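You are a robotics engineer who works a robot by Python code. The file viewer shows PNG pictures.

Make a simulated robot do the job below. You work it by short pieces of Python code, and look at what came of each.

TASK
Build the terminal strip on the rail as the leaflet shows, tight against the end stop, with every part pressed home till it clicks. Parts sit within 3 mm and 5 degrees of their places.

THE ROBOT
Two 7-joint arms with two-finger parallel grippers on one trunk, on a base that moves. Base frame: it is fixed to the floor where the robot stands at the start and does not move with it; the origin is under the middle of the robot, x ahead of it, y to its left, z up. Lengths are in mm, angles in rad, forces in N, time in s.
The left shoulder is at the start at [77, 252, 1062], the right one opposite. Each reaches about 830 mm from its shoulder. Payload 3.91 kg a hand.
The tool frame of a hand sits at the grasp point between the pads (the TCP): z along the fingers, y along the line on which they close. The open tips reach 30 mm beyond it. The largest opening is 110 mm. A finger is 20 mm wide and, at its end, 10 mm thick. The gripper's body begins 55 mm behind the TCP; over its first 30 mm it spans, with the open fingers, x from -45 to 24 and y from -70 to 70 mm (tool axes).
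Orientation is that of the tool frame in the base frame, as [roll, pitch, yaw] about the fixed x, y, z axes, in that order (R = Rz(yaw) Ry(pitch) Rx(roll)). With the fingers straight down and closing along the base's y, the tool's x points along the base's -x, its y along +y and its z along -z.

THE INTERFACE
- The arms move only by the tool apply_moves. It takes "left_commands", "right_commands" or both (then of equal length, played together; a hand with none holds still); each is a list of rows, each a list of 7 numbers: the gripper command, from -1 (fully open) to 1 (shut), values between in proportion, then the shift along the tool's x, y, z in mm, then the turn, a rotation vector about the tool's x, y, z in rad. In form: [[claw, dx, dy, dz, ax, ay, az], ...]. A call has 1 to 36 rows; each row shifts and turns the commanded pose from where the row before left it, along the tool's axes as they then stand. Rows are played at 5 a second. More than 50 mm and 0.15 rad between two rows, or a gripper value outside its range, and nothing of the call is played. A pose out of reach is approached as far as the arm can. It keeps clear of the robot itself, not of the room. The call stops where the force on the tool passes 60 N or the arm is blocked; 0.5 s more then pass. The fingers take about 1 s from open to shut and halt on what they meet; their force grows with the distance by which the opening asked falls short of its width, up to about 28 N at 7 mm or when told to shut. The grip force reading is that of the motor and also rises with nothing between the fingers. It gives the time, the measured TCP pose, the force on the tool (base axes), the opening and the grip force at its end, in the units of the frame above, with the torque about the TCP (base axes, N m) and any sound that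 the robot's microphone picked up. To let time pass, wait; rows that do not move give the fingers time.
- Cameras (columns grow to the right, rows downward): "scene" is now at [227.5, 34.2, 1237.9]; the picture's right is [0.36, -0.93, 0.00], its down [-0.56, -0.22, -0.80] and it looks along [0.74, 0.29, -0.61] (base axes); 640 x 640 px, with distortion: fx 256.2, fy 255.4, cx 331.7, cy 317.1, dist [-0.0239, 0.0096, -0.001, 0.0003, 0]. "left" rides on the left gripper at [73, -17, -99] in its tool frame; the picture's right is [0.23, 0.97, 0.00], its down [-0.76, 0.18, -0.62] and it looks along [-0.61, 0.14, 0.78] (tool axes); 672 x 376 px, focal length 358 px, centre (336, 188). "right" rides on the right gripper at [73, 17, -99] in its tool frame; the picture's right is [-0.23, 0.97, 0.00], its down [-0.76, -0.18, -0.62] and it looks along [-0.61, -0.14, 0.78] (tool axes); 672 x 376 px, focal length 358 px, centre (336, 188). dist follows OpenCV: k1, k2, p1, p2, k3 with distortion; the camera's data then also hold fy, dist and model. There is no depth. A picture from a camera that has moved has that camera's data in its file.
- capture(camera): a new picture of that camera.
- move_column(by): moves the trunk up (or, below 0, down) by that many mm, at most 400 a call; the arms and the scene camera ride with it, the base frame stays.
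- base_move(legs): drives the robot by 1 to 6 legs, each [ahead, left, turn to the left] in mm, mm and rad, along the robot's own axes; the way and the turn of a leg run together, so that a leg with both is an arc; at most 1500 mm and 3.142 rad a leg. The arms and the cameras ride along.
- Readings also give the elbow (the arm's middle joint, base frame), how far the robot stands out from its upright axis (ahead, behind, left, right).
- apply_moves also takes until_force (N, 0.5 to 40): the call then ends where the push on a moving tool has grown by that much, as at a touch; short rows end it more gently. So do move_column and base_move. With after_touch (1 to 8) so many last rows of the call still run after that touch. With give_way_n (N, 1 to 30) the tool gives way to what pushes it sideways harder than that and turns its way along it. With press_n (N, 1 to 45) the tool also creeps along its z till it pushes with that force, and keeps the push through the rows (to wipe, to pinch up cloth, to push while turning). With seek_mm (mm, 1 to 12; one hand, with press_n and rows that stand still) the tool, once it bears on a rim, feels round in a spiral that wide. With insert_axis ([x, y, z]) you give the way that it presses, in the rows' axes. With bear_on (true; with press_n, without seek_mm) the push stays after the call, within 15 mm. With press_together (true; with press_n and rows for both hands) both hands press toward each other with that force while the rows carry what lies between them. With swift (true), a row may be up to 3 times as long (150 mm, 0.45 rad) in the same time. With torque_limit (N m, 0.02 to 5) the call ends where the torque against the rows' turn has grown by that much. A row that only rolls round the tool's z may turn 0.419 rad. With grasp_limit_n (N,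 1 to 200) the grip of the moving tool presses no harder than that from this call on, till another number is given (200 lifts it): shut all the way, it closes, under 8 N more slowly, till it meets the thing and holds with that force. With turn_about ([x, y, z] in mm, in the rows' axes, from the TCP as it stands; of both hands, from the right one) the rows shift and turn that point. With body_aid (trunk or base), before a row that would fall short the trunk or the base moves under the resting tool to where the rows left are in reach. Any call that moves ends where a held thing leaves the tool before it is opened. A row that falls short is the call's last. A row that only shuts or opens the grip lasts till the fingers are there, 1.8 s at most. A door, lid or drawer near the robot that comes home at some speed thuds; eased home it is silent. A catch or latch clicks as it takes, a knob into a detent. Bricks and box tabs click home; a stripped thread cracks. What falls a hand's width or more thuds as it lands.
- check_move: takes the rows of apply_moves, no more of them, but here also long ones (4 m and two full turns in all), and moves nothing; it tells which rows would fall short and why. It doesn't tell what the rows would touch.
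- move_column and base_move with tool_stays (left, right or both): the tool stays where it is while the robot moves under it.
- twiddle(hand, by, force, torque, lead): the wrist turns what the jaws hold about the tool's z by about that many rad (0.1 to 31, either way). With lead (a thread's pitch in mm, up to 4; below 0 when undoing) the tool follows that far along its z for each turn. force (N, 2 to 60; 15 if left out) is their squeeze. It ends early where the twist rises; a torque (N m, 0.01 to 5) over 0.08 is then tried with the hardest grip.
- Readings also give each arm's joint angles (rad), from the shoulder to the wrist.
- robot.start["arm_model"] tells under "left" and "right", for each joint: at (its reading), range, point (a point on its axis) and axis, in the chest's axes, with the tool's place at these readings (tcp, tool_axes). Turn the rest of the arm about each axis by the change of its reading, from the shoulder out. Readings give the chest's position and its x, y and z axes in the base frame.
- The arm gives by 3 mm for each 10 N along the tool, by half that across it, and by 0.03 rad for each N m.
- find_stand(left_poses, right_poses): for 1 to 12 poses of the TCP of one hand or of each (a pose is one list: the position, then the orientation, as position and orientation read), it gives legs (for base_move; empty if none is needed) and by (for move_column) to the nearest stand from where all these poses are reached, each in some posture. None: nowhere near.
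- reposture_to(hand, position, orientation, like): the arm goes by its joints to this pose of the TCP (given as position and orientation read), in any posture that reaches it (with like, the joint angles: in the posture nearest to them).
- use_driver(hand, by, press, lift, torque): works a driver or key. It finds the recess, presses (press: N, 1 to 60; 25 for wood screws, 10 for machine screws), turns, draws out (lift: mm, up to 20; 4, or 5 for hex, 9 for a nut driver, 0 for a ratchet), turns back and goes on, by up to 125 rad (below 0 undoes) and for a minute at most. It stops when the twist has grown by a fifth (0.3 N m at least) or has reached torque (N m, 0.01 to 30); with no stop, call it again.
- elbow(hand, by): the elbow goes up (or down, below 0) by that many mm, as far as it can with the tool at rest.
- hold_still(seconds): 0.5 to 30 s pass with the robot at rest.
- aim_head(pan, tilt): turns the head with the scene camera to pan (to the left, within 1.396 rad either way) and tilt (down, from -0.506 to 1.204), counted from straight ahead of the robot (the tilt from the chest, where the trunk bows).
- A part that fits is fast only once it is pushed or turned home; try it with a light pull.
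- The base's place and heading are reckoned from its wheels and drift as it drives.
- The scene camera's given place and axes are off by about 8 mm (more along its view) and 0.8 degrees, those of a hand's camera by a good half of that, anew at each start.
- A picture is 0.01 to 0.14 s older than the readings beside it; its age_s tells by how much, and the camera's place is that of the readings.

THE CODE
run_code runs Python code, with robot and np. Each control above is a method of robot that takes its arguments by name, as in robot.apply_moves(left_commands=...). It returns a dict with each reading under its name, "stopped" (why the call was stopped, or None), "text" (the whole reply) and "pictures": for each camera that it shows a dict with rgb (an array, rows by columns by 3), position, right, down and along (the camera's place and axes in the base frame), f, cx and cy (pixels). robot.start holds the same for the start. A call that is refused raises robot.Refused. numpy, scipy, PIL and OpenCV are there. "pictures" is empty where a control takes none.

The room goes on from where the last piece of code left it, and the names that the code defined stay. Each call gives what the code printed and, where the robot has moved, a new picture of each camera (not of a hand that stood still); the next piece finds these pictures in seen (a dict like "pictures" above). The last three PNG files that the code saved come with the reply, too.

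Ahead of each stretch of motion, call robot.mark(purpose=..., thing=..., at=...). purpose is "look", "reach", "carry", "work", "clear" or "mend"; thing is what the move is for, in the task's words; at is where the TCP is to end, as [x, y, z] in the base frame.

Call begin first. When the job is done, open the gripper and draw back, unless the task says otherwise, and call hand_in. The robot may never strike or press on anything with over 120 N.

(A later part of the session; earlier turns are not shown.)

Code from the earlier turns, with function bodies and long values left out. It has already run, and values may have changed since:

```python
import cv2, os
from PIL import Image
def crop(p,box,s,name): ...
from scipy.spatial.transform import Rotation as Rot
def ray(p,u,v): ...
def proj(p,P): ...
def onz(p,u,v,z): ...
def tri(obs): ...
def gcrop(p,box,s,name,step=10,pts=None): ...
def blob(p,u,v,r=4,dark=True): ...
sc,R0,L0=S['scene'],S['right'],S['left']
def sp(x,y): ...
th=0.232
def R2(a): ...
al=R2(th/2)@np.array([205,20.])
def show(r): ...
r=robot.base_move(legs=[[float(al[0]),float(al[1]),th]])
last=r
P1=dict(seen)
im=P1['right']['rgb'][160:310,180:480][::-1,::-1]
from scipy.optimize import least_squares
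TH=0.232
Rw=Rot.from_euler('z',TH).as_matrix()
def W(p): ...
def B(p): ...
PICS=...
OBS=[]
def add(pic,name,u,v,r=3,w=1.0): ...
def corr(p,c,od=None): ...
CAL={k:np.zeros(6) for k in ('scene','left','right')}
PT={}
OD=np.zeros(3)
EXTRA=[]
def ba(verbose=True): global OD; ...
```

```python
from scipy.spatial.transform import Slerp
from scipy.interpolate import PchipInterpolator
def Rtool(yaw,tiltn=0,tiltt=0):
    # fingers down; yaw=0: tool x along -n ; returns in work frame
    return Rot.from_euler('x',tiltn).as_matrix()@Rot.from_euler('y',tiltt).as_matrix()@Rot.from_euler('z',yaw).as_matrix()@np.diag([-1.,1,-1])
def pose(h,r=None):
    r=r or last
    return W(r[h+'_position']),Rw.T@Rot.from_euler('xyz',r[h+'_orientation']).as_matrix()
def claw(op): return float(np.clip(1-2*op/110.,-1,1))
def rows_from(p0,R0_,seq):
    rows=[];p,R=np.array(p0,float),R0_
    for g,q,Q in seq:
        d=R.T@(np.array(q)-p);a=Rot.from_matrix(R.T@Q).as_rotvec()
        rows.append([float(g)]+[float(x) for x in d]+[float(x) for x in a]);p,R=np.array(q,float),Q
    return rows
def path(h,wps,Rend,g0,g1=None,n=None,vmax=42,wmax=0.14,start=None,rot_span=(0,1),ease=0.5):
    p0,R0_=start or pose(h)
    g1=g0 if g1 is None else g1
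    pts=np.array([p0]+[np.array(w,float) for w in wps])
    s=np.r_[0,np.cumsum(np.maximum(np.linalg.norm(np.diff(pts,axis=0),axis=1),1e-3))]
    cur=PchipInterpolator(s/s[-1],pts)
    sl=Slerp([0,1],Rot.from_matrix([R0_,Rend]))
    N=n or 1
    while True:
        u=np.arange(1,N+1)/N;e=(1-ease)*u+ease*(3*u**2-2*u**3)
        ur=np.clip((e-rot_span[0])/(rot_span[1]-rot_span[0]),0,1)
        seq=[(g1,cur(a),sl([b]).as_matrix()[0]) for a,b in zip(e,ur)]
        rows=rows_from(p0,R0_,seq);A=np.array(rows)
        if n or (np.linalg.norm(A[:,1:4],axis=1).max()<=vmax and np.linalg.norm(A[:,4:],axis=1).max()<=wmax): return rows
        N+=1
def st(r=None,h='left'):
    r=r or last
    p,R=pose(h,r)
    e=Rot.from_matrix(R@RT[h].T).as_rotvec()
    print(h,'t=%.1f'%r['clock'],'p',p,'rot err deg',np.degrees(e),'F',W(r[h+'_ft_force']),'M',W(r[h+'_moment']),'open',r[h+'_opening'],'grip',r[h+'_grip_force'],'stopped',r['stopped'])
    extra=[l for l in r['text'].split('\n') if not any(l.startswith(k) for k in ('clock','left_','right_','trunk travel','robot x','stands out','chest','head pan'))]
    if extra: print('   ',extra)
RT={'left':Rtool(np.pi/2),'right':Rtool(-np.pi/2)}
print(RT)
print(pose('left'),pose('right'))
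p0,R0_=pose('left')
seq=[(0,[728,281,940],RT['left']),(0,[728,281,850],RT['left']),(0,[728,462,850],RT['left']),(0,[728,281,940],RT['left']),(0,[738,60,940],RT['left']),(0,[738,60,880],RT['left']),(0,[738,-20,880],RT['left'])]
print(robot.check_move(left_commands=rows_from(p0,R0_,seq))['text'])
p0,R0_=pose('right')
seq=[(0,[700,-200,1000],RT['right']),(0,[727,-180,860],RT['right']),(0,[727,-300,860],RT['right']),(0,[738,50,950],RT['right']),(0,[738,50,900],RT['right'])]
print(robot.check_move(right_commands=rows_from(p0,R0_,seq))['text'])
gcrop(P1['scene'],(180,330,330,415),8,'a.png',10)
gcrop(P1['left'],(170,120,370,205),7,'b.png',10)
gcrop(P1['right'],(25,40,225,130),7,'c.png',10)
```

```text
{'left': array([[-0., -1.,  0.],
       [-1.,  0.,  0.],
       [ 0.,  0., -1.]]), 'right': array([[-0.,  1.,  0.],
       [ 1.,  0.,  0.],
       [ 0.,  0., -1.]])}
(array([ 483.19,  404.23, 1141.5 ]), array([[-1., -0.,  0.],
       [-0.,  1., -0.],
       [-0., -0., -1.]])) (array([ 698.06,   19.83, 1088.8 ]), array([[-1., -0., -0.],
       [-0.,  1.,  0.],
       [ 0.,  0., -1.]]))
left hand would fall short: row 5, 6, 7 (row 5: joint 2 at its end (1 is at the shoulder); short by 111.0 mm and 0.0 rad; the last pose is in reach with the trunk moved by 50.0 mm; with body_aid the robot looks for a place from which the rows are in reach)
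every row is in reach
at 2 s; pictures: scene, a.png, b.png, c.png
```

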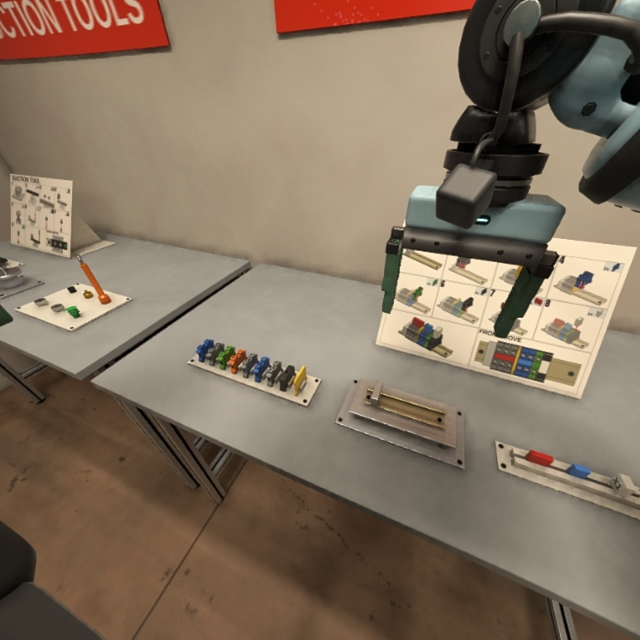

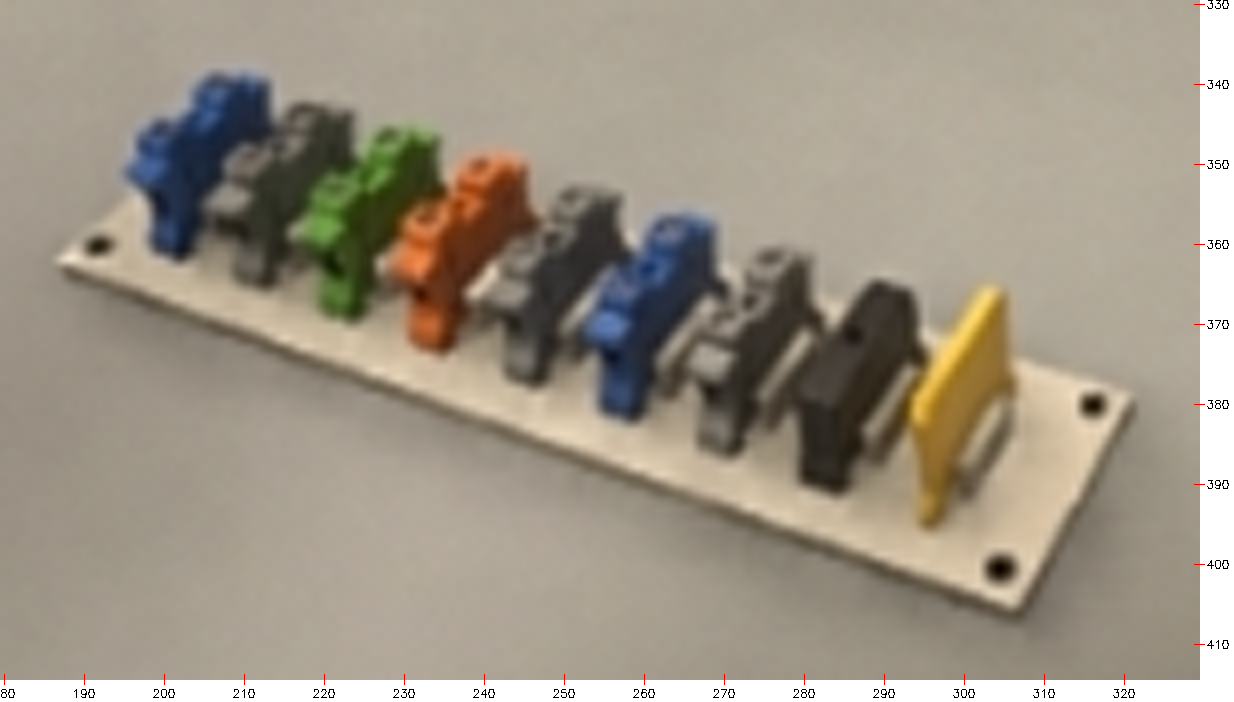

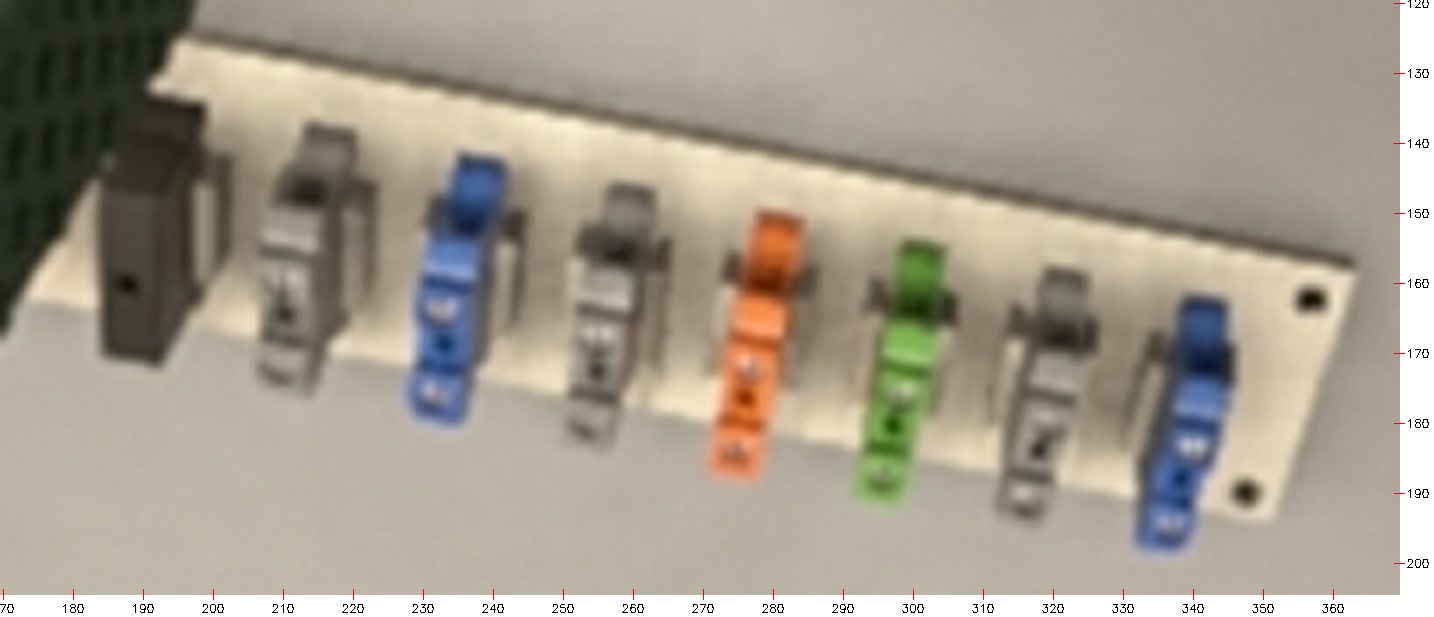

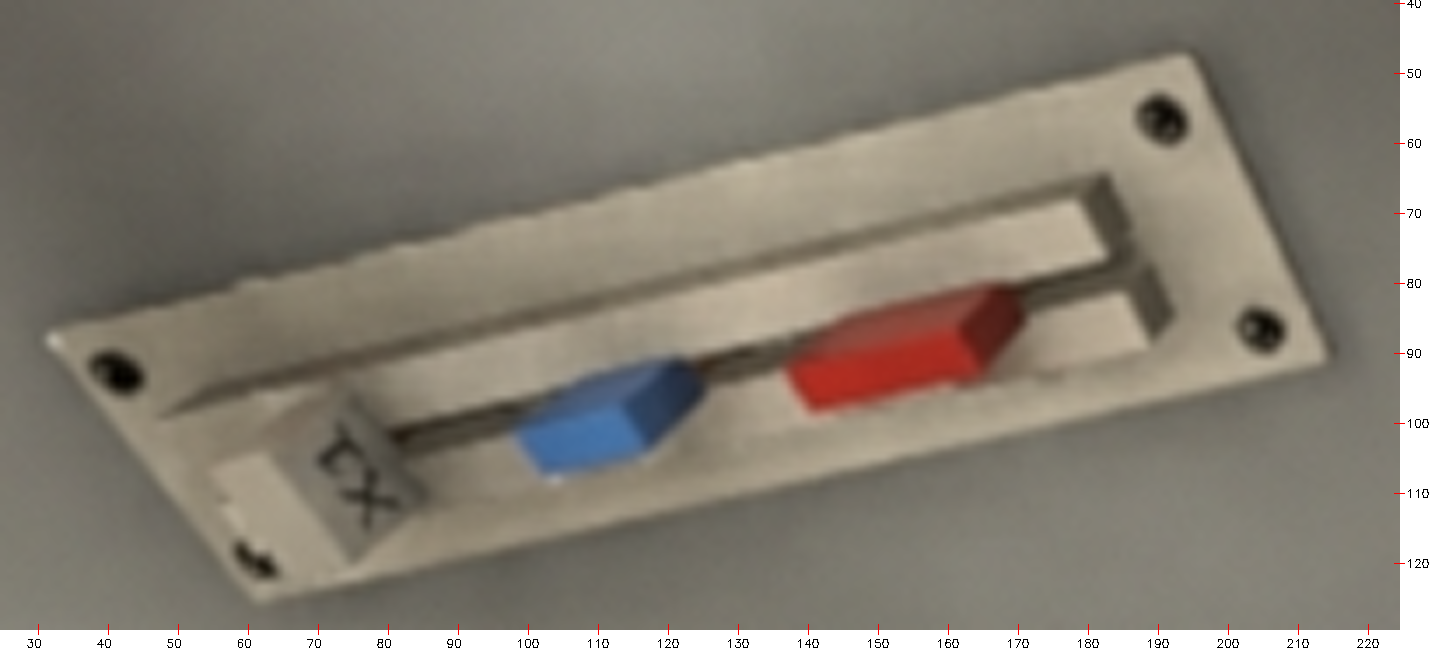

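```python
OBS[:]=[o for o in OBS if not(o[0]=='r1' and o[1]=='jFR')]
AM=robot.start['arm_model']
def fk(h,q,r=None,full=False):
    r=r or last;m=AM[h]
    T=np.eye(3);t=np.zeros(3);pts=[]
    for a,p,ax,qq in zip(m['at'],m['point'],m['axis'],q):
        p=np.array(p);ax=np.array(ax)/np.linalg.norm(ax);pts.append(T@p+t)
        Rj=Rot.from_rotvec(ax*(qq-a)).as_matrix()
        t=T@(p-Rj@p)+t;T=T@Rj
    C=np.array(r['chest axes']).T;c=np.array(r['chest position'])
    P=W(C@(T@np.array(m['tcp'])+t)+c);R=Rw.T@C@T@np.array(m['tool_axes']).T
    if full: return P,R,[W(C@x+c) for x in pts]
    return P,R
print(fk('left',last['left_joint angles']),fk('right',last['right_joint angles']))
def ik(h,P,R,q0,wq=0.02):
    rg=np.array(AM[h]['range']);q0=np.clip(q0,rg[:,0]+.01,rg[:,1]-.01)
    def f(q):
        p,Q=fk(h,q);return np.r_[(p-P)/1.,Rot.from_matrix(Q@R.T).as_rotvec()*300,wq*(q-q0)]
    s=least_squares(f,q0,bounds=(rg[:,0],rg[:,1]));return s.x,np.linalg.norm(s.fun[:6])
rng=np.random.default_rng(0);rg=np.array(AM['left']['range'])
for yaw in (np.pi/2,-np.pi/2):
    print('yaw',yaw)
    sols=[]
    for i in range(40):
        q,e=ik('left',np.array([690,280,1000.]),Rtool(yaw),rng.uniform(rg[:,0],rg[:,1]))
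        if e<1: sols.append(q)
    for q in sorted(sols,key=lambda q:(q[1]>1.57,q[5]>0,q[0])):
        print(q,'elbow',fk('left',q,full=True)[2][3],'margin %.2f'%np.minimum(q-rg[:,0],rg[:,1]-q).min())
```

```text
(array([ 482.91,  404.42, 1141.88]), array([[-1., -0.,  0.],
       [-0.,  1.,  0.],
       [-0.,  0., -1.]])) (array([ 697.59,   19.18, 1089.57]), array([[-1., -0., -0.],
       [-0.,  1.,  0.],
       [ 0.,  0., -1.]]))
yaw 1.5707963267948966
[ 2.06  0.83 -1.07  1.85  1.65 -2.01  2.59] elbow [ 519.04  500.54 1058.19] margin 0.00
[ 2.06  0.83 -1.07  1.85  1.65 -2.01  2.59] elbow [ 519.04  500.54 1058.19] margin 0.00
[ 2.06  0.83 -1.07  1.85  1.65 -2.01  2.59] elbow [ 519.04  500.54 1058.19] margin 0.00
[ 2.18  0.87 -1.23  1.85  1.7  -1.92  2.58] elbow [ 511.52  507.51 1082.16] margin 0.09
[ 2.89  0.8  -2.19  1.85  2.05 -1.42  2.42] elbow [ 468.72  492.7  1222.27] margin 0.07
[ 2.97  0.75 -2.29  1.85  2.11 -1.36  2.39] elbow [ 463.49  483.6  1239.87] margin 0.00
[ 2.06  0.83 -1.07  1.85 -1.5   2.01 -0.55] elbow [ 519.05  500.52 1058.12] margin 0.00
[ 2.06  0.83 -1.07  1.85 -1.5   2.01 -0.55] elbow [ 519.05  500.52 1058.12] margin 0.00
[ 2.06  0.83 -1.07  1.85 -1.5   2.01 -0.55] elbow [ 519.05  500.52 1058.12] margin 0.00
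[ 2.06  0.83 -1.07  1.85 -1.5   2.01 -0.55] elbow [ 519.05  500.52 1058.12] margin 0.00
[ 2.43  0.9  -1.56  1.85 -1.33  1.74 -0.6 ] elbow [ 496.78  512.98 1129.72] margin 0.26
[ 2.47  0.89 -1.62  1.85 -1.31  1.71 -0.6 ] elbow [ 494.17  512.85 1138.2 ] margin 0.29
[ 2.58  0.89 -1.77  1.85 -1.26  1.64 -0.62] elbow [ 488.04  511.2  1158.24] margin 0.36
[ 2.64  0.88 -1.85  1.85 -1.23  1.6  -0.64] elbow [ 484.41  509.32 1170.17] margin 0.32
[-1.08  2.31  2.07  1.85  1.65 -2.01  2.59] elbow [ 519.04  500.55 1058.19] margin 0.00
[-0.57  2.25  1.38  1.85  1.88 -1.65  2.52] elbow [ 488.36  511.33 1157.2 ] margin 0.31
[-0.22  2.36  0.91  1.85  2.07 -1.4   2.41] elbow [ 466.7   489.43 1229.05] margin 0.20
[ 0.01  2.57  0.54  1.85  2.33 -1.16  2.23] elbow [ 447.7   440.37 1294.02] margin 0.00
[-0.48  2.27  1.27  1.85 -1.22  1.59 -0.64] elbow [ 483.18  508.54 1174.2 ] margin 0.30
[-0.42  2.28  1.19  1.85 -1.19  1.55 -0.66] elbow [ 479.78  505.92 1185.42] margin 0.28
[-0.34  2.3   1.09  1.85 -1.15  1.5  -0.68] elbow [ 475.12  501.27 1200.89] margin 0.26
[-0.33  2.31  1.07  1.85 -1.14  1.49 -0.69] elbow [ 474.36  500.39 1203.41] margin 0.26
[ 0.01  2.57  0.54  1.85 -0.81  1.16 -0.91] elbow [ 447.69  440.37 1294.03] margin 0.00
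[ 0.01  2.57  0.54  1.85 -0.81  1.16 -0.91] elbow [ 447.69  440.37 1294.03] margin 0.00
yaw -1.5707963267948966
[ 2.06  0.83 -1.07  1.85  1.65 -2.01 -0.55] elbow [ 519.03  500.55 1058.19] margin 0.00
[ 2.06  0.83 -1.07  1.85  1.65 -2.01 -0.55] elbow [ 519.03  500.55 1058.19] margin 0.00
[ 2.59  0.89 -1.77  1.85  1.88 -1.64 -0.63] elbow [ 487.73  511.06 1159.27] margin 0.37
[ 2.62  0.88 -1.82  1.85  1.9  -1.62 -0.63] elbow [ 485.83  510.13 1165.52] margin 0.35
[ 2.78  0.84 -2.03  1.85  1.98 -1.51 -0.68] elbow [ 475.99  502.23 1198.  ] margin 0.18
[ 2.06  0.83 -1.07  1.85 -1.5   2.01  2.59] elbow [ 519.05  500.53 1058.12] margin 0.00
[ 2.21  0.88 -1.29  1.85 -1.42  1.89  2.58] elbow [ 509.15  509.11 1089.74] margin 0.12
[ 2.25  0.88 -1.33  1.85 -1.4   1.86  2.57] elbow [ 507.04  510.3  1096.54] margin 0.14
[ 2.32  0.89 -1.43  1.85 -1.37  1.81  2.56] elbow [ 502.67  512.07 1110.61] margin 0.19
[ 2.75  0.85 -1.99  1.85 -1.17  1.53  2.47] elbow [ 477.78  504.08 1192.04] margin 0.21
[ 2.97  0.75 -2.29  1.85 -1.03  1.36  2.39] elbow [ 463.48  483.61 1239.86] margin 0.00
[ 2.97  0.75 -2.29  1.85 -1.03  1.36  2.39] elbow [ 463.48  483.61 1239.86] margin 0.00
[-0.45  2.28  1.23  1.85  1.94 -1.57 -0.65] elbow [ 481.46  507.28 1179.91] margin 0.29
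[-0.22  2.36  0.92  1.85  2.07 -1.4  -0.73] elbow [ 467.01  489.95 1228.  ] margin 0.21
[-0.22  2.36  0.91  1.85  2.08 -1.39 -0.73] elbow [ 466.47  489.04 1229.81] margin 0.20
[-0.09  2.45  0.71  1.85  2.19 -1.28 -0.81] elbow [ 456.77  468.6  1262.68] margin 0.11
[ 0.01  2.57  0.54  1.85  2.33 -1.16 -0.91] elbow [ 447.7   440.37 1294.02] margin 0.00
[ 0.01  2.57  0.54  1.85 -0.81  1.16  2.23] elbow [ 447.69  440.37 1294.03] margin 0.00
[ 0.01  2.57  0.54  1.85 -0.81  1.16  2.23] elbow [ 447.69  440.37 1294.03] margin 0.00
[ 0.01  2.57  0.54  1.85 -0.81  1.16  2.23] elbow [ 447.69  440.37 1294.03] margin 0.00
[ 0.01  2.57  0.54  1.85 -0.81  1.16  2.23] elbow [ 447.69  440.37 1294.03] margin 0.00
at 2 s; pictures: none, as the robot has not moved
```

```python
for q0,yaw in (([2.5,.89,-1.66,1.85,1.84,-1.69,2.52],np.pi/2),([2.5,.89,-1.66,1.85,-1.3,1.69,-.62],np.pi/2),([2.5,.89,-1.66,1.85,1.84,-1.69,-.62],-np.pi/2)):
    print(q0)
    for P in ([728,462,860],[728,281,860],[738,60,950],[738,60,880],[738,-20,880],[738,-20,950]):
        out=[]
        for j1 in (2.0,2.4,2.8):
            def f(q):
                p,Q=fk('left',q);return np.r_[(p-P),Rot.from_matrix(Q@Rtool(yaw).T).as_rotvec()*300,10*(q[0]-j1)]
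            s=least_squares(f,q0);out.append(s.x)
        print('  ',P,*out)
    qa=np.array(last['left_joint angles']);qb,e=ik('left',np.array([690,280,1000.]),Rtool(yaw),np.array(q0))
    for u in np.linspace(0,1,7):
        p,R,pts=fk('left',qa+(qb-qa)*u,full=True);print('     path',p,R[:,2],'elbow',pts[3])
```

```text
[2.5, 0.89, -1.66, 1.85, 1.84, -1.69, 2.52]
   [728, 462, 860] [ 2.    1.15 -1.43  1.59  1.52 -1.59  2.  ] [ 2.4   1.13 -1.97  1.59  1.68 -1.41  2.  ] [ 2.8   0.95 -2.6   1.59  1.97 -1.14  1.92]
   [728, 281, 860] [ 2.    0.85 -1.43  1.77  1.49 -1.63  2.47] [ 2.4   0.82 -1.97  1.77  1.71 -1.34  2.47] [ 2.8   0.55 -2.6   1.77  2.12 -0.92  2.3 ]
   [738, 60, 950] [ 2.    0.21 -1.14  1.47  1.39 -1.95  2.77] [ 2.4   0.27 -1.71  1.47  1.83 -1.53  2.75] [ 2.8   0.08 -2.31  1.47  2.39 -1.13  2.5 ]
   [738, 60, 880] [ 2.    0.27 -1.36  1.5   1.43 -1.73  2.78] [ 2.4   0.24 -1.92  1.5   1.86 -1.32  2.75] [ 2.8  -0.08 -2.56  1.5   2.6  -0.88  2.37]
   [738, -20, 880] [ 2.    0.04 -1.35  1.3   1.38 -1.74  2.8 ] [ 2.4   0.01 -1.94  1.3   1.94 -1.31  2.76] [ 2.8  -0.35 -2.65  1.3   2.9  -0.92  2.28]
   [738, -20, 950] [ 2.   -0.02 -1.11  1.26  1.28 -1.96  2.77] [ 2.4   0.04 -1.72  1.26  1.87 -1.52  2.77] [ 2.8  -0.17 -2.37  1.26  2.59 -1.14  2.46]
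     path [ 482.91  404.42 1141.88] [ 0.  0. -1.] elbow [ 217.17  540.05 1252.83]
     path [ 499.37  444.11 1106.28] [ 0.06 -0.2  -0.98] elbow [ 217.13  579.51 1178.57]
     path [ 533.47  449.25 1062.3 ] [ 0.07 -0.35 -0.93] elbow [ 251.41  601.07 1113.08]
     path [ 579.11  420.86 1025.92] [ 0.03 -0.42 -0.9 ] elbow [ 311.38  603.76 1071.65]
     path [ 624.14  370.65 1004.4 ] [-0.03 -0.39 -0.92] elbow [ 382.37  588.3  1063.42]
     path [660.63 317.26 996.36] [-0.05 -0.25 -0.97] elbow [ 447.64  556.86 1089.51]
     path [ 690.  280. 1000.] [ 0. -0. -1.] elbow [ 492.59  512.6  1143.38]
[2.5, 0.89, -1.66, 1.85, -1.3, 1.69, -0.62]
   [728, 462, 860] [ 2.    1.15 -1.43  1.59 -1.63  1.59 -1.14] [ 2.4   1.13 -1.97  1.59 -1.46  1.41 -1.14] [ 2.8   0.95 -2.6   1.59 -1.18  1.14 -1.22]
   [728, 281, 860] [ 2.    0.85 -1.43  1.77 -1.65  1.63 -0.67] [ 2.4   0.82 -1.97  1.77 -1.43  1.34 -0.68] [ 2.8   0.55 -2.6   1.77 -1.02  0.92 -0.84]
   [738, 60, 950] [ 2.    0.21 -1.14  1.47 -1.75  1.95 -0.38] [ 2.4   0.27 -1.71  1.47 -1.31  1.53 -0.39] [ 2.8   0.08 -2.31  1.47 -0.75  1.13 -0.64]
   [738, 60, 880] [ 2.    0.27 -1.36  1.5  -1.71  1.73 -0.36] [ 2.4   0.24 -1.92  1.5  -1.29  1.32 -0.39] [ 2.8  -0.08 -2.56  1.5  -0.54  0.88 -0.77]
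   [738, -20, 880] [ 2.    0.04 -1.35  1.3  -1.76  1.74 -0.35] [ 2.4   0.01 -1.94  1.3  -1.2   1.31 -0.38] [ 2.8  -0.35 -2.65  1.3  -0.24  0.92 -0.86]
   [738, -20, 950] [ 2.   -0.02 -1.11  1.26 -1.86  1.96 -0.37] [ 2.4   0.04 -1.72  1.26 -1.28  1.52 -0.37] [ 2.8  -0.17 -2.37  1.26 -0.55  1.14 -0.68]
     path [ 482.91  404.42 1141.88] [ 0.  0. -1.] elbow [ 217.17  540.05 1252.83]
     path [ 622.94  488.9  1158.95] [ 0.71  0.03 -0.7 ] elbow [ 217.12  579.51 1178.57]
     path [ 709.44  514.78 1225.01] [ 1.   -0.01 -0.08] elbow [ 251.41  601.07 1113.08]
     path [ 732.18  426.06 1270.78] [ 0.83 -0.4   0.38] elbow [ 311.38  603.76 1071.65]
     path [ 700.62  274.11 1222.32] [ 0.37 -0.9   0.23] elbow [ 382.36  588.3  1063.42]
     path [ 666.53  201.68 1081.66] [-0.02 -0.85 -0.52] elbow [ 447.64  556.86 1089.51]
     path [ 690.  280. 1000.] [ 0. -0. -1.] elbow [ 492.58  512.6  1143.39]
[2.5, 0.89, -1.66, 1.85, 1.84, -1.69, -0.62]
   [728, 462, 860] [ 2.    1.15 -1.43  1.59  1.52 -1.59 -1.14] [ 2.4   1.13 -1.97  1.59  1.68 -1.41 -1.14] [ 2.8   0.95 -2.6   1.59  1.97 -1.14 -1.22]
   [728, 281, 860] [ 2.    0.85 -1.43  1.77  1.49 -1.63 -0.67] [ 2.4   0.82 -1.97  1.77  1.71 -1.34 -0.68] [ 2.8   0.55 -2.6   1.77  2.12 -0.92 -0.84]
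   [738, 60, 950] [ 2.    0.21 -1.14  1.47  1.39 -1.95 -0.38] [ 2.4   0.27 -1.71  1.47  1.83 -1.53 -0.39] [ 2.8   0.08 -2.31  1.47  2.39 -1.13 -0.64]
   [738, 60, 880] [ 2.    0.27 -1.36  1.5   1.43 -1.73 -0.36] [ 2.4   0.24 -1.92  1.5   1.86 -1.32 -0.39] [ 2.8  -0.08 -2.56  1.5   2.6  -0.88 -0.77]
   [738, -20, 880] [ 2.    0.04 -1.35  1.3   1.38 -1.74 -0.35] [ 2.4   0.01 -1.94  1.3   1.94 -1.31 -0.38] [ 2.8  -0.35 -2.65  1.3   2.9  -0.92 -0.86]
   [738, -20, 950] [ 2.   -0.02 -1.11  1.26  1.28 -1.96 -0.37] [ 2.4   0.04 -1.72  1.26  1.87 -1.52 -0.37] [ 2.8  -0.17 -2.37  1.26  2.59 -1.14 -0.68]
     path [ 482.91  404.42 1141.88] [ 0.  0. -1.] elbow [ 217.17  540.05 1252.83]
     path [ 499.37  444.11 1106.28] [ 0.06 -0.2  -0.98] elbow [ 217.13  579.51 1178.57]
     path [ 533.47  449.25 1062.3 ] [ 0.07 -0.35 -0.93] elbow [ 251.41  601.07 1113.09]
     path [ 579.11  420.87 1025.93] [ 0.03 -0.42 -0.9 ] elbow [ 311.38  603.76 1071.65]
     path [ 624.14  370.66 1004.41] [-0.03 -0.39 -0.92] elbow [ 382.36  588.3  1063.42]
     path [660.63 317.26 996.36] [-0.05 -0.25 -0.97] elbow [ 447.64  556.86 1089.5 ]
     path [ 690.  280. 1000.] [ 0. -0. -1.] elbow [ 492.59  512.6  1143.37]
at 2 s; pictures: none, as the robot has not moved
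```

```python
def eul(Rwk): return [float(x) for x in Rot.from_matrix(Rw@Rwk).as_euler('xyz')]
def L3(p): return [float(x) for x in p]
Pt=np.array([715,262,1000.])
qb,e=ik('left',Pt,RT['left'],np.array([2.4,.85,-1.6,1.8,1.8,-1.7,2.55]));print(qb,e)
robot.mark(purpose="reach",thing="grey terminal block",at=L3(B([728,281,850])))
last=robot.reposture_to(hand='left',position=L3(B(Pt)),orientation=eul(RT['left']),like=L3(qb))
st();print(last['left_joint angles'],last['chest position'])
```

```text
[ 2.43  0.81 -1.59  1.75  1.81 -1.73  2.52] 2.0753980253139524e-07
left t=5.8 p [715.73 261.65 999.6 ] rot err deg [-0.06 -0.21 -0.01] F [-0.26 -0.25  0.1 ] M [ 0.03 -0.02  0.01] open 110.1 grip 0.1 stopped None
[2.358, 0.808, -1.508, 1.749, 1.768, -1.763, 2.534] [248.3, 77.5, 1076.0]
at 6 s; pictures: scene, left
```

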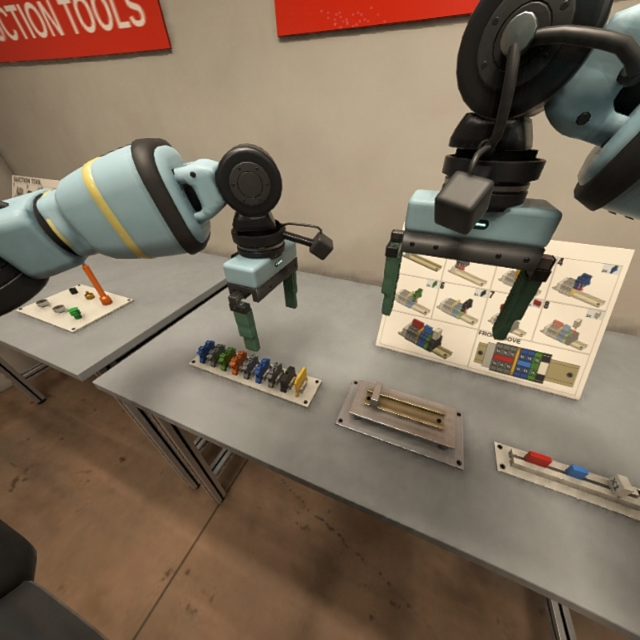

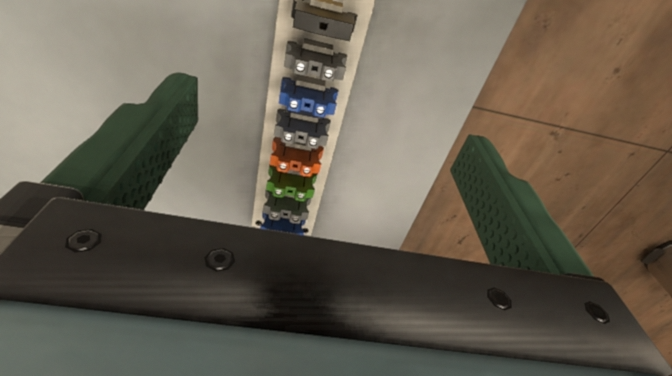

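```python
P2=dict(seen);PICS['l2']=('left',P2['left'],1);PICS['s2']=('scene',P2['scene'],1)
gcrop(P2['left'],(260,0,380,125),9,'a.png',10)
gcrop(P2['left'],(240,115,360,240),9,'b.png',10)
```

```text
at 6 s; pictures: a.png, b.png
```

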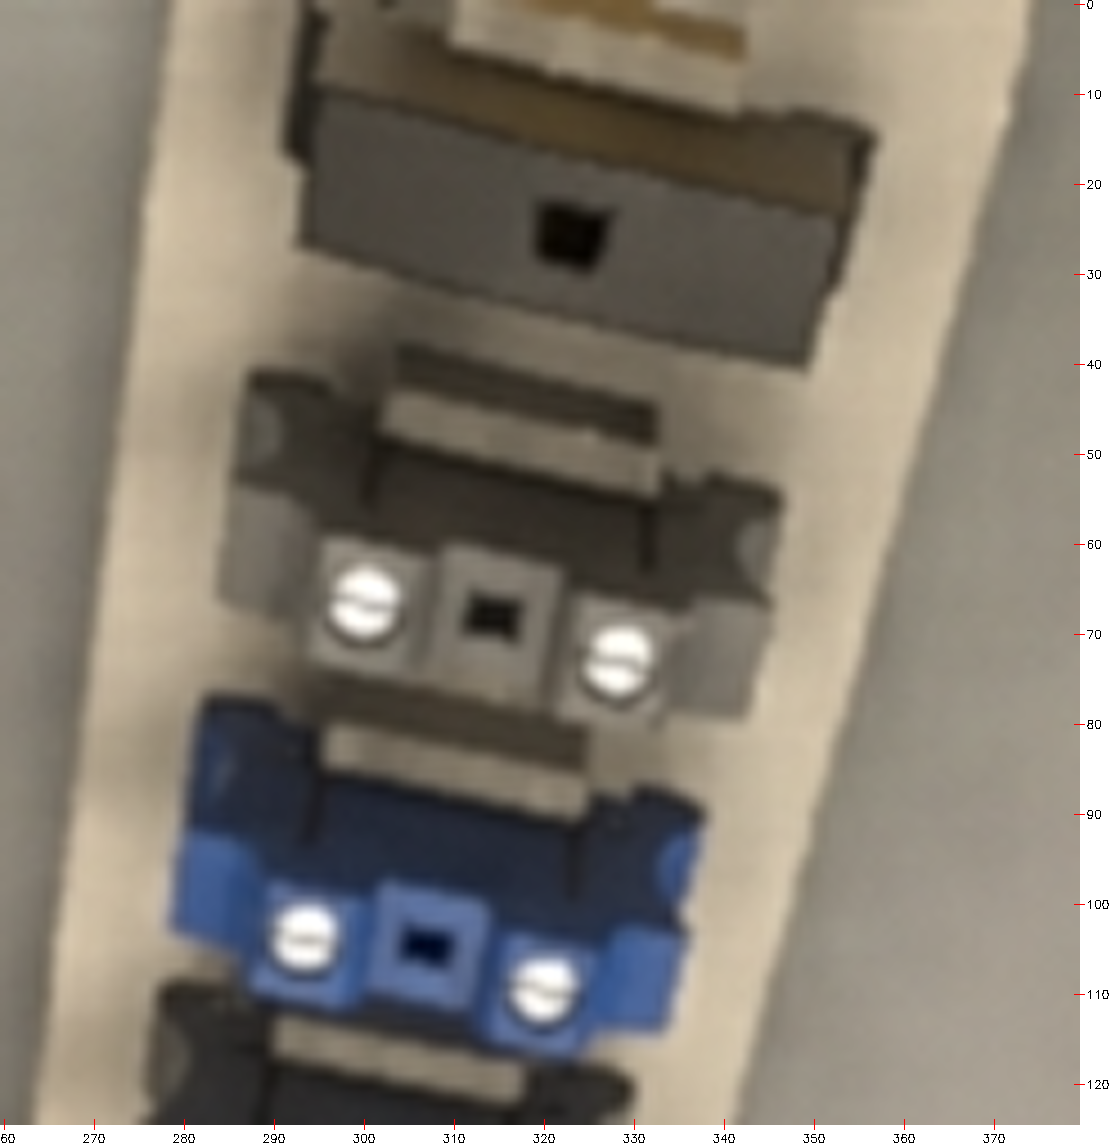

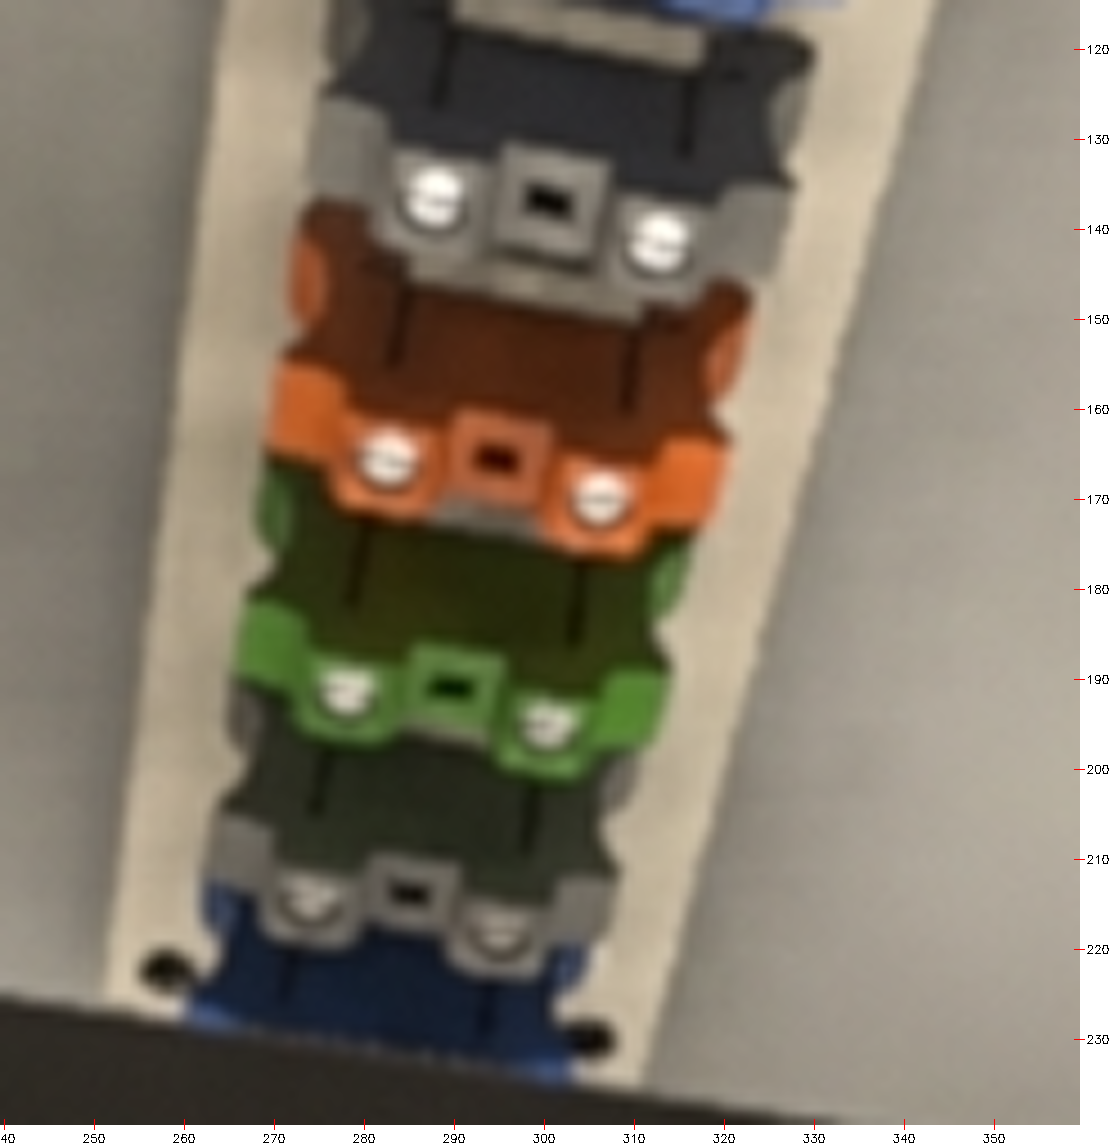

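```python
for n,(u,v) in dict(h0=(323,25.7),h1=(314.3,68.3),h2=(307,104.8),h3=(300.5,137),h4=(294.7,165.5),h5=(289.6,191),h6=(285,213.8)).items(): add('l2',n,u,v,5 if n in('h0',) else 3)
add('l2','TFL',258,222.3,0);add('l2','TNL',304.7,230,0)
for n,(u,v) in dict(h0=(187.7,160.3),h1=(210.3,164),h2=(233,168.7),h3=(254.8,172.3),h4=(276.3,176.3),h5=(297.2,180.2),h6=(318,183.2),h7=(338.2,187.8)).items(): add('l1',n,u,v,0,0.6)
ba()
def cp(p,cam): return corr(p,CAL[cam])
def onzW(p,cam,u,v,z): return W(onz(cp(p,cam),u,v,z))
def onplane(p,cam,u,v,ax,val):
    o,d=ray(cp(p,cam),u,v);o,d=W(o),W(d);return o+d*(val-o[ax])/d[ax]
def prW(p,cam,P): return proj(cp(p,cam),B(P))
```

```text
scene [ 8.04 -1.08 11.74] [ 0.59  0.18 -0.39]
left [-1.06  2.61 -0.86] [-0.33  0.16  0.21]
right [-0.97 -4.82 -4.09] [ 0.12  0.04 -0.15]
od [-1.77 -1.65] 0.0024984818902670145
TFL [753.61 487.68 806.69] [0.88 1.18 3.82]
TFR [753.54 203.8  806.69] [1.25 1.32 3.82]
TNL [699.57 487.71 806.69] [0.87 1.16 3.81]
TNR [699.51 203.82 806.7 ] [1.28 1.27 3.82]
bFL [782.99 127.58 804.04] [1.56 1.63 3.92]
bFR [782.17 -75.9  804.02] [2.17 2.79 3.92]
bNL [688.93 127.94 804.03] [1.43 1.58 3.92]
bNR [688.13 -75.56 804.03] [2.06 2.76 3.92]
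h0 [725.57 255.98 841.08] [1.07 1.22 4.  ]
h1 [725.77 286.06 840.59] [1.   1.07 3.92]
h2 [725.86 315.95 840.53] [0.94 0.99 3.84]
h3 [726.01 346.05 840.11] [0.89 0.95 3.77]
h4 [726.04 376.02 840.11] [0.85 0.97 3.72]
h5 [726.12 405.77 840.26] [0.84 1.03 3.69]
h6 [726.2  436.24 839.59] [0.84 1.13 3.68]
h7 [ 558.06  423.05 1055.14] [1.64 0.96 1.36]
jFL [ 741.89 -141.6   802.91] [2.35 3.19 3.96]
jFR [ 741.29 -325.1   802.92] [3.02 4.52 3.96]
jNL [ 707.96 -141.49  802.92] [2.31 3.19 3.96]
jNR [ 707.37 -324.98  802.92] [2.98 4.51 3.96]
rL [735.97  89.75 831.31] [1.55 1.77 3.9 ]
rR [734.79 -35.73 831.31] [1.96 2.51 3.9 ]
l0 rms 0.08 []
l1 rms 0.18 []
l2 rms 0.05 []
r0 rms 0.12 []
r1 rms 0.10 []
s0 rms 0.12 []
s1 rms 0.14 []
at 6 s; pictures: none, as the robot has not moved
```

```python
OBS[:]=[o for o in OBS if o[1]!='h7'];PT.pop('h7')
rr=path('right',[[680,-255,1040]],RT['right'],-1,claw(70))
ll=path('left',[[726,280,895]],RT['left'],-1,claw(70),n=len(rr))
print(len(rr),robot.check_move(left_commands=ll,right_commands=rr)['text'])
robot.mark(purpose="reach",thing="grey terminal block",at=L3(B([726,280,850])))
last=robot.apply_moves(left_commands=ll,right_commands=rr)
st();st(h='right');print(last['left_joint angles'],last['right_joint angles'],last['chest position'])
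```

```text
14 every row is in reach
left t=9.1 p [724.8  280.46 894.2 ] rot err deg [ 0.    0.03 -0.01] F [-0.1   0.02  0.5 ] M [ 0.01 -0.02  0.  ] open 70.1 grip 0.0 stopped None
    ["left joints allow a turn about the tool's z of: [5.411, -0.524]", "right joints allow a turn about the tool's z of: [3.665, -2.443]"]
right t=9.1 p [ 679.94 -256.51 1039.6 ] rot err deg [-0.17 -0.32 -0.22] F [0.58 0.27 0.1 ] M [ 0.   -0.03 -0.01] open 69.9 grip 0.0 stopped None
    ["left joints allow a turn about the tool's z of: [5.411, -0.524]", "right joints allow a turn about the tool's z of: [3.665, -2.443]"]
[2.194, 0.864, -1.592, 1.78, 1.614, -1.588, 2.487] [2.576, 0.927, -1.641, 1.84, -1.239, 1.773, -0.63] [247.7, 77.1, 1074.8]
at 9 s; pictures: scene, right, left
```

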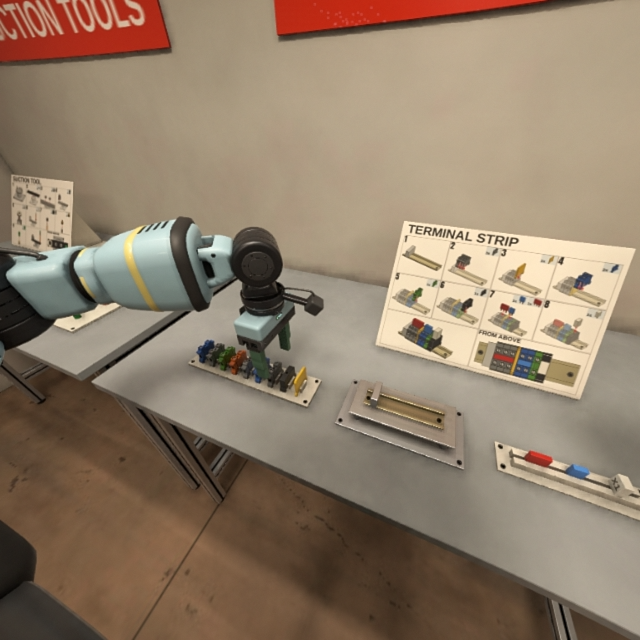

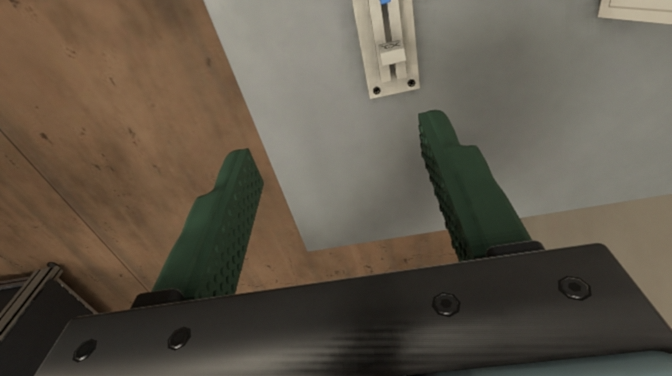

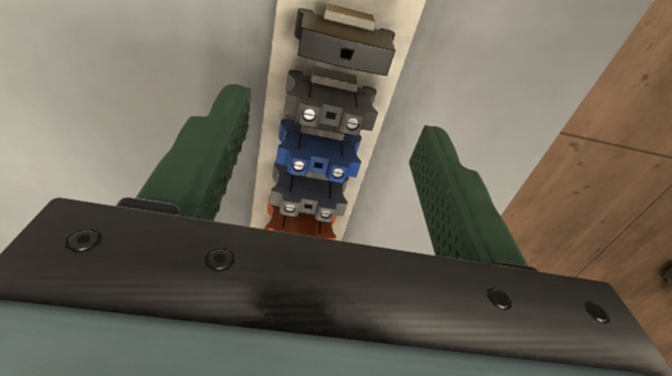

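```python
P3=dict(seen);PICS['l3']=('left',P3['left'],1);PICS['r3']=('right',P3['right'],1);PICS['s3']=('scene',P3['scene'],1)
gcrop(P3['left'],(270,0,410,145),8,'a.png',10)
# rectified leaflet, mean of several still pictures
ims=[robot.capture(camera='scene')['pictures']['scene']['rgb'].astype(float) for _ in range(4)]
m=np.mean(ims,0).astype(np.uint8)
H=cv2.getPerspectiveTransform(np.float32([[403,221],[636,247],[580.5,398.5],[375,345]]),np.float32([[0,0],[1400,0],[1400,1000],[0,1000]]))
Image.fromarray(cv2.warpPerspective(m,H,(1400,1000),flags=cv2.INTER_CUBIC)).save('b.png')
gcrop(P3['left'],(130,70,520,270),4,'c.png',20)
```

```text
at 9 s; pictures: a.png, b.png, c.png
```

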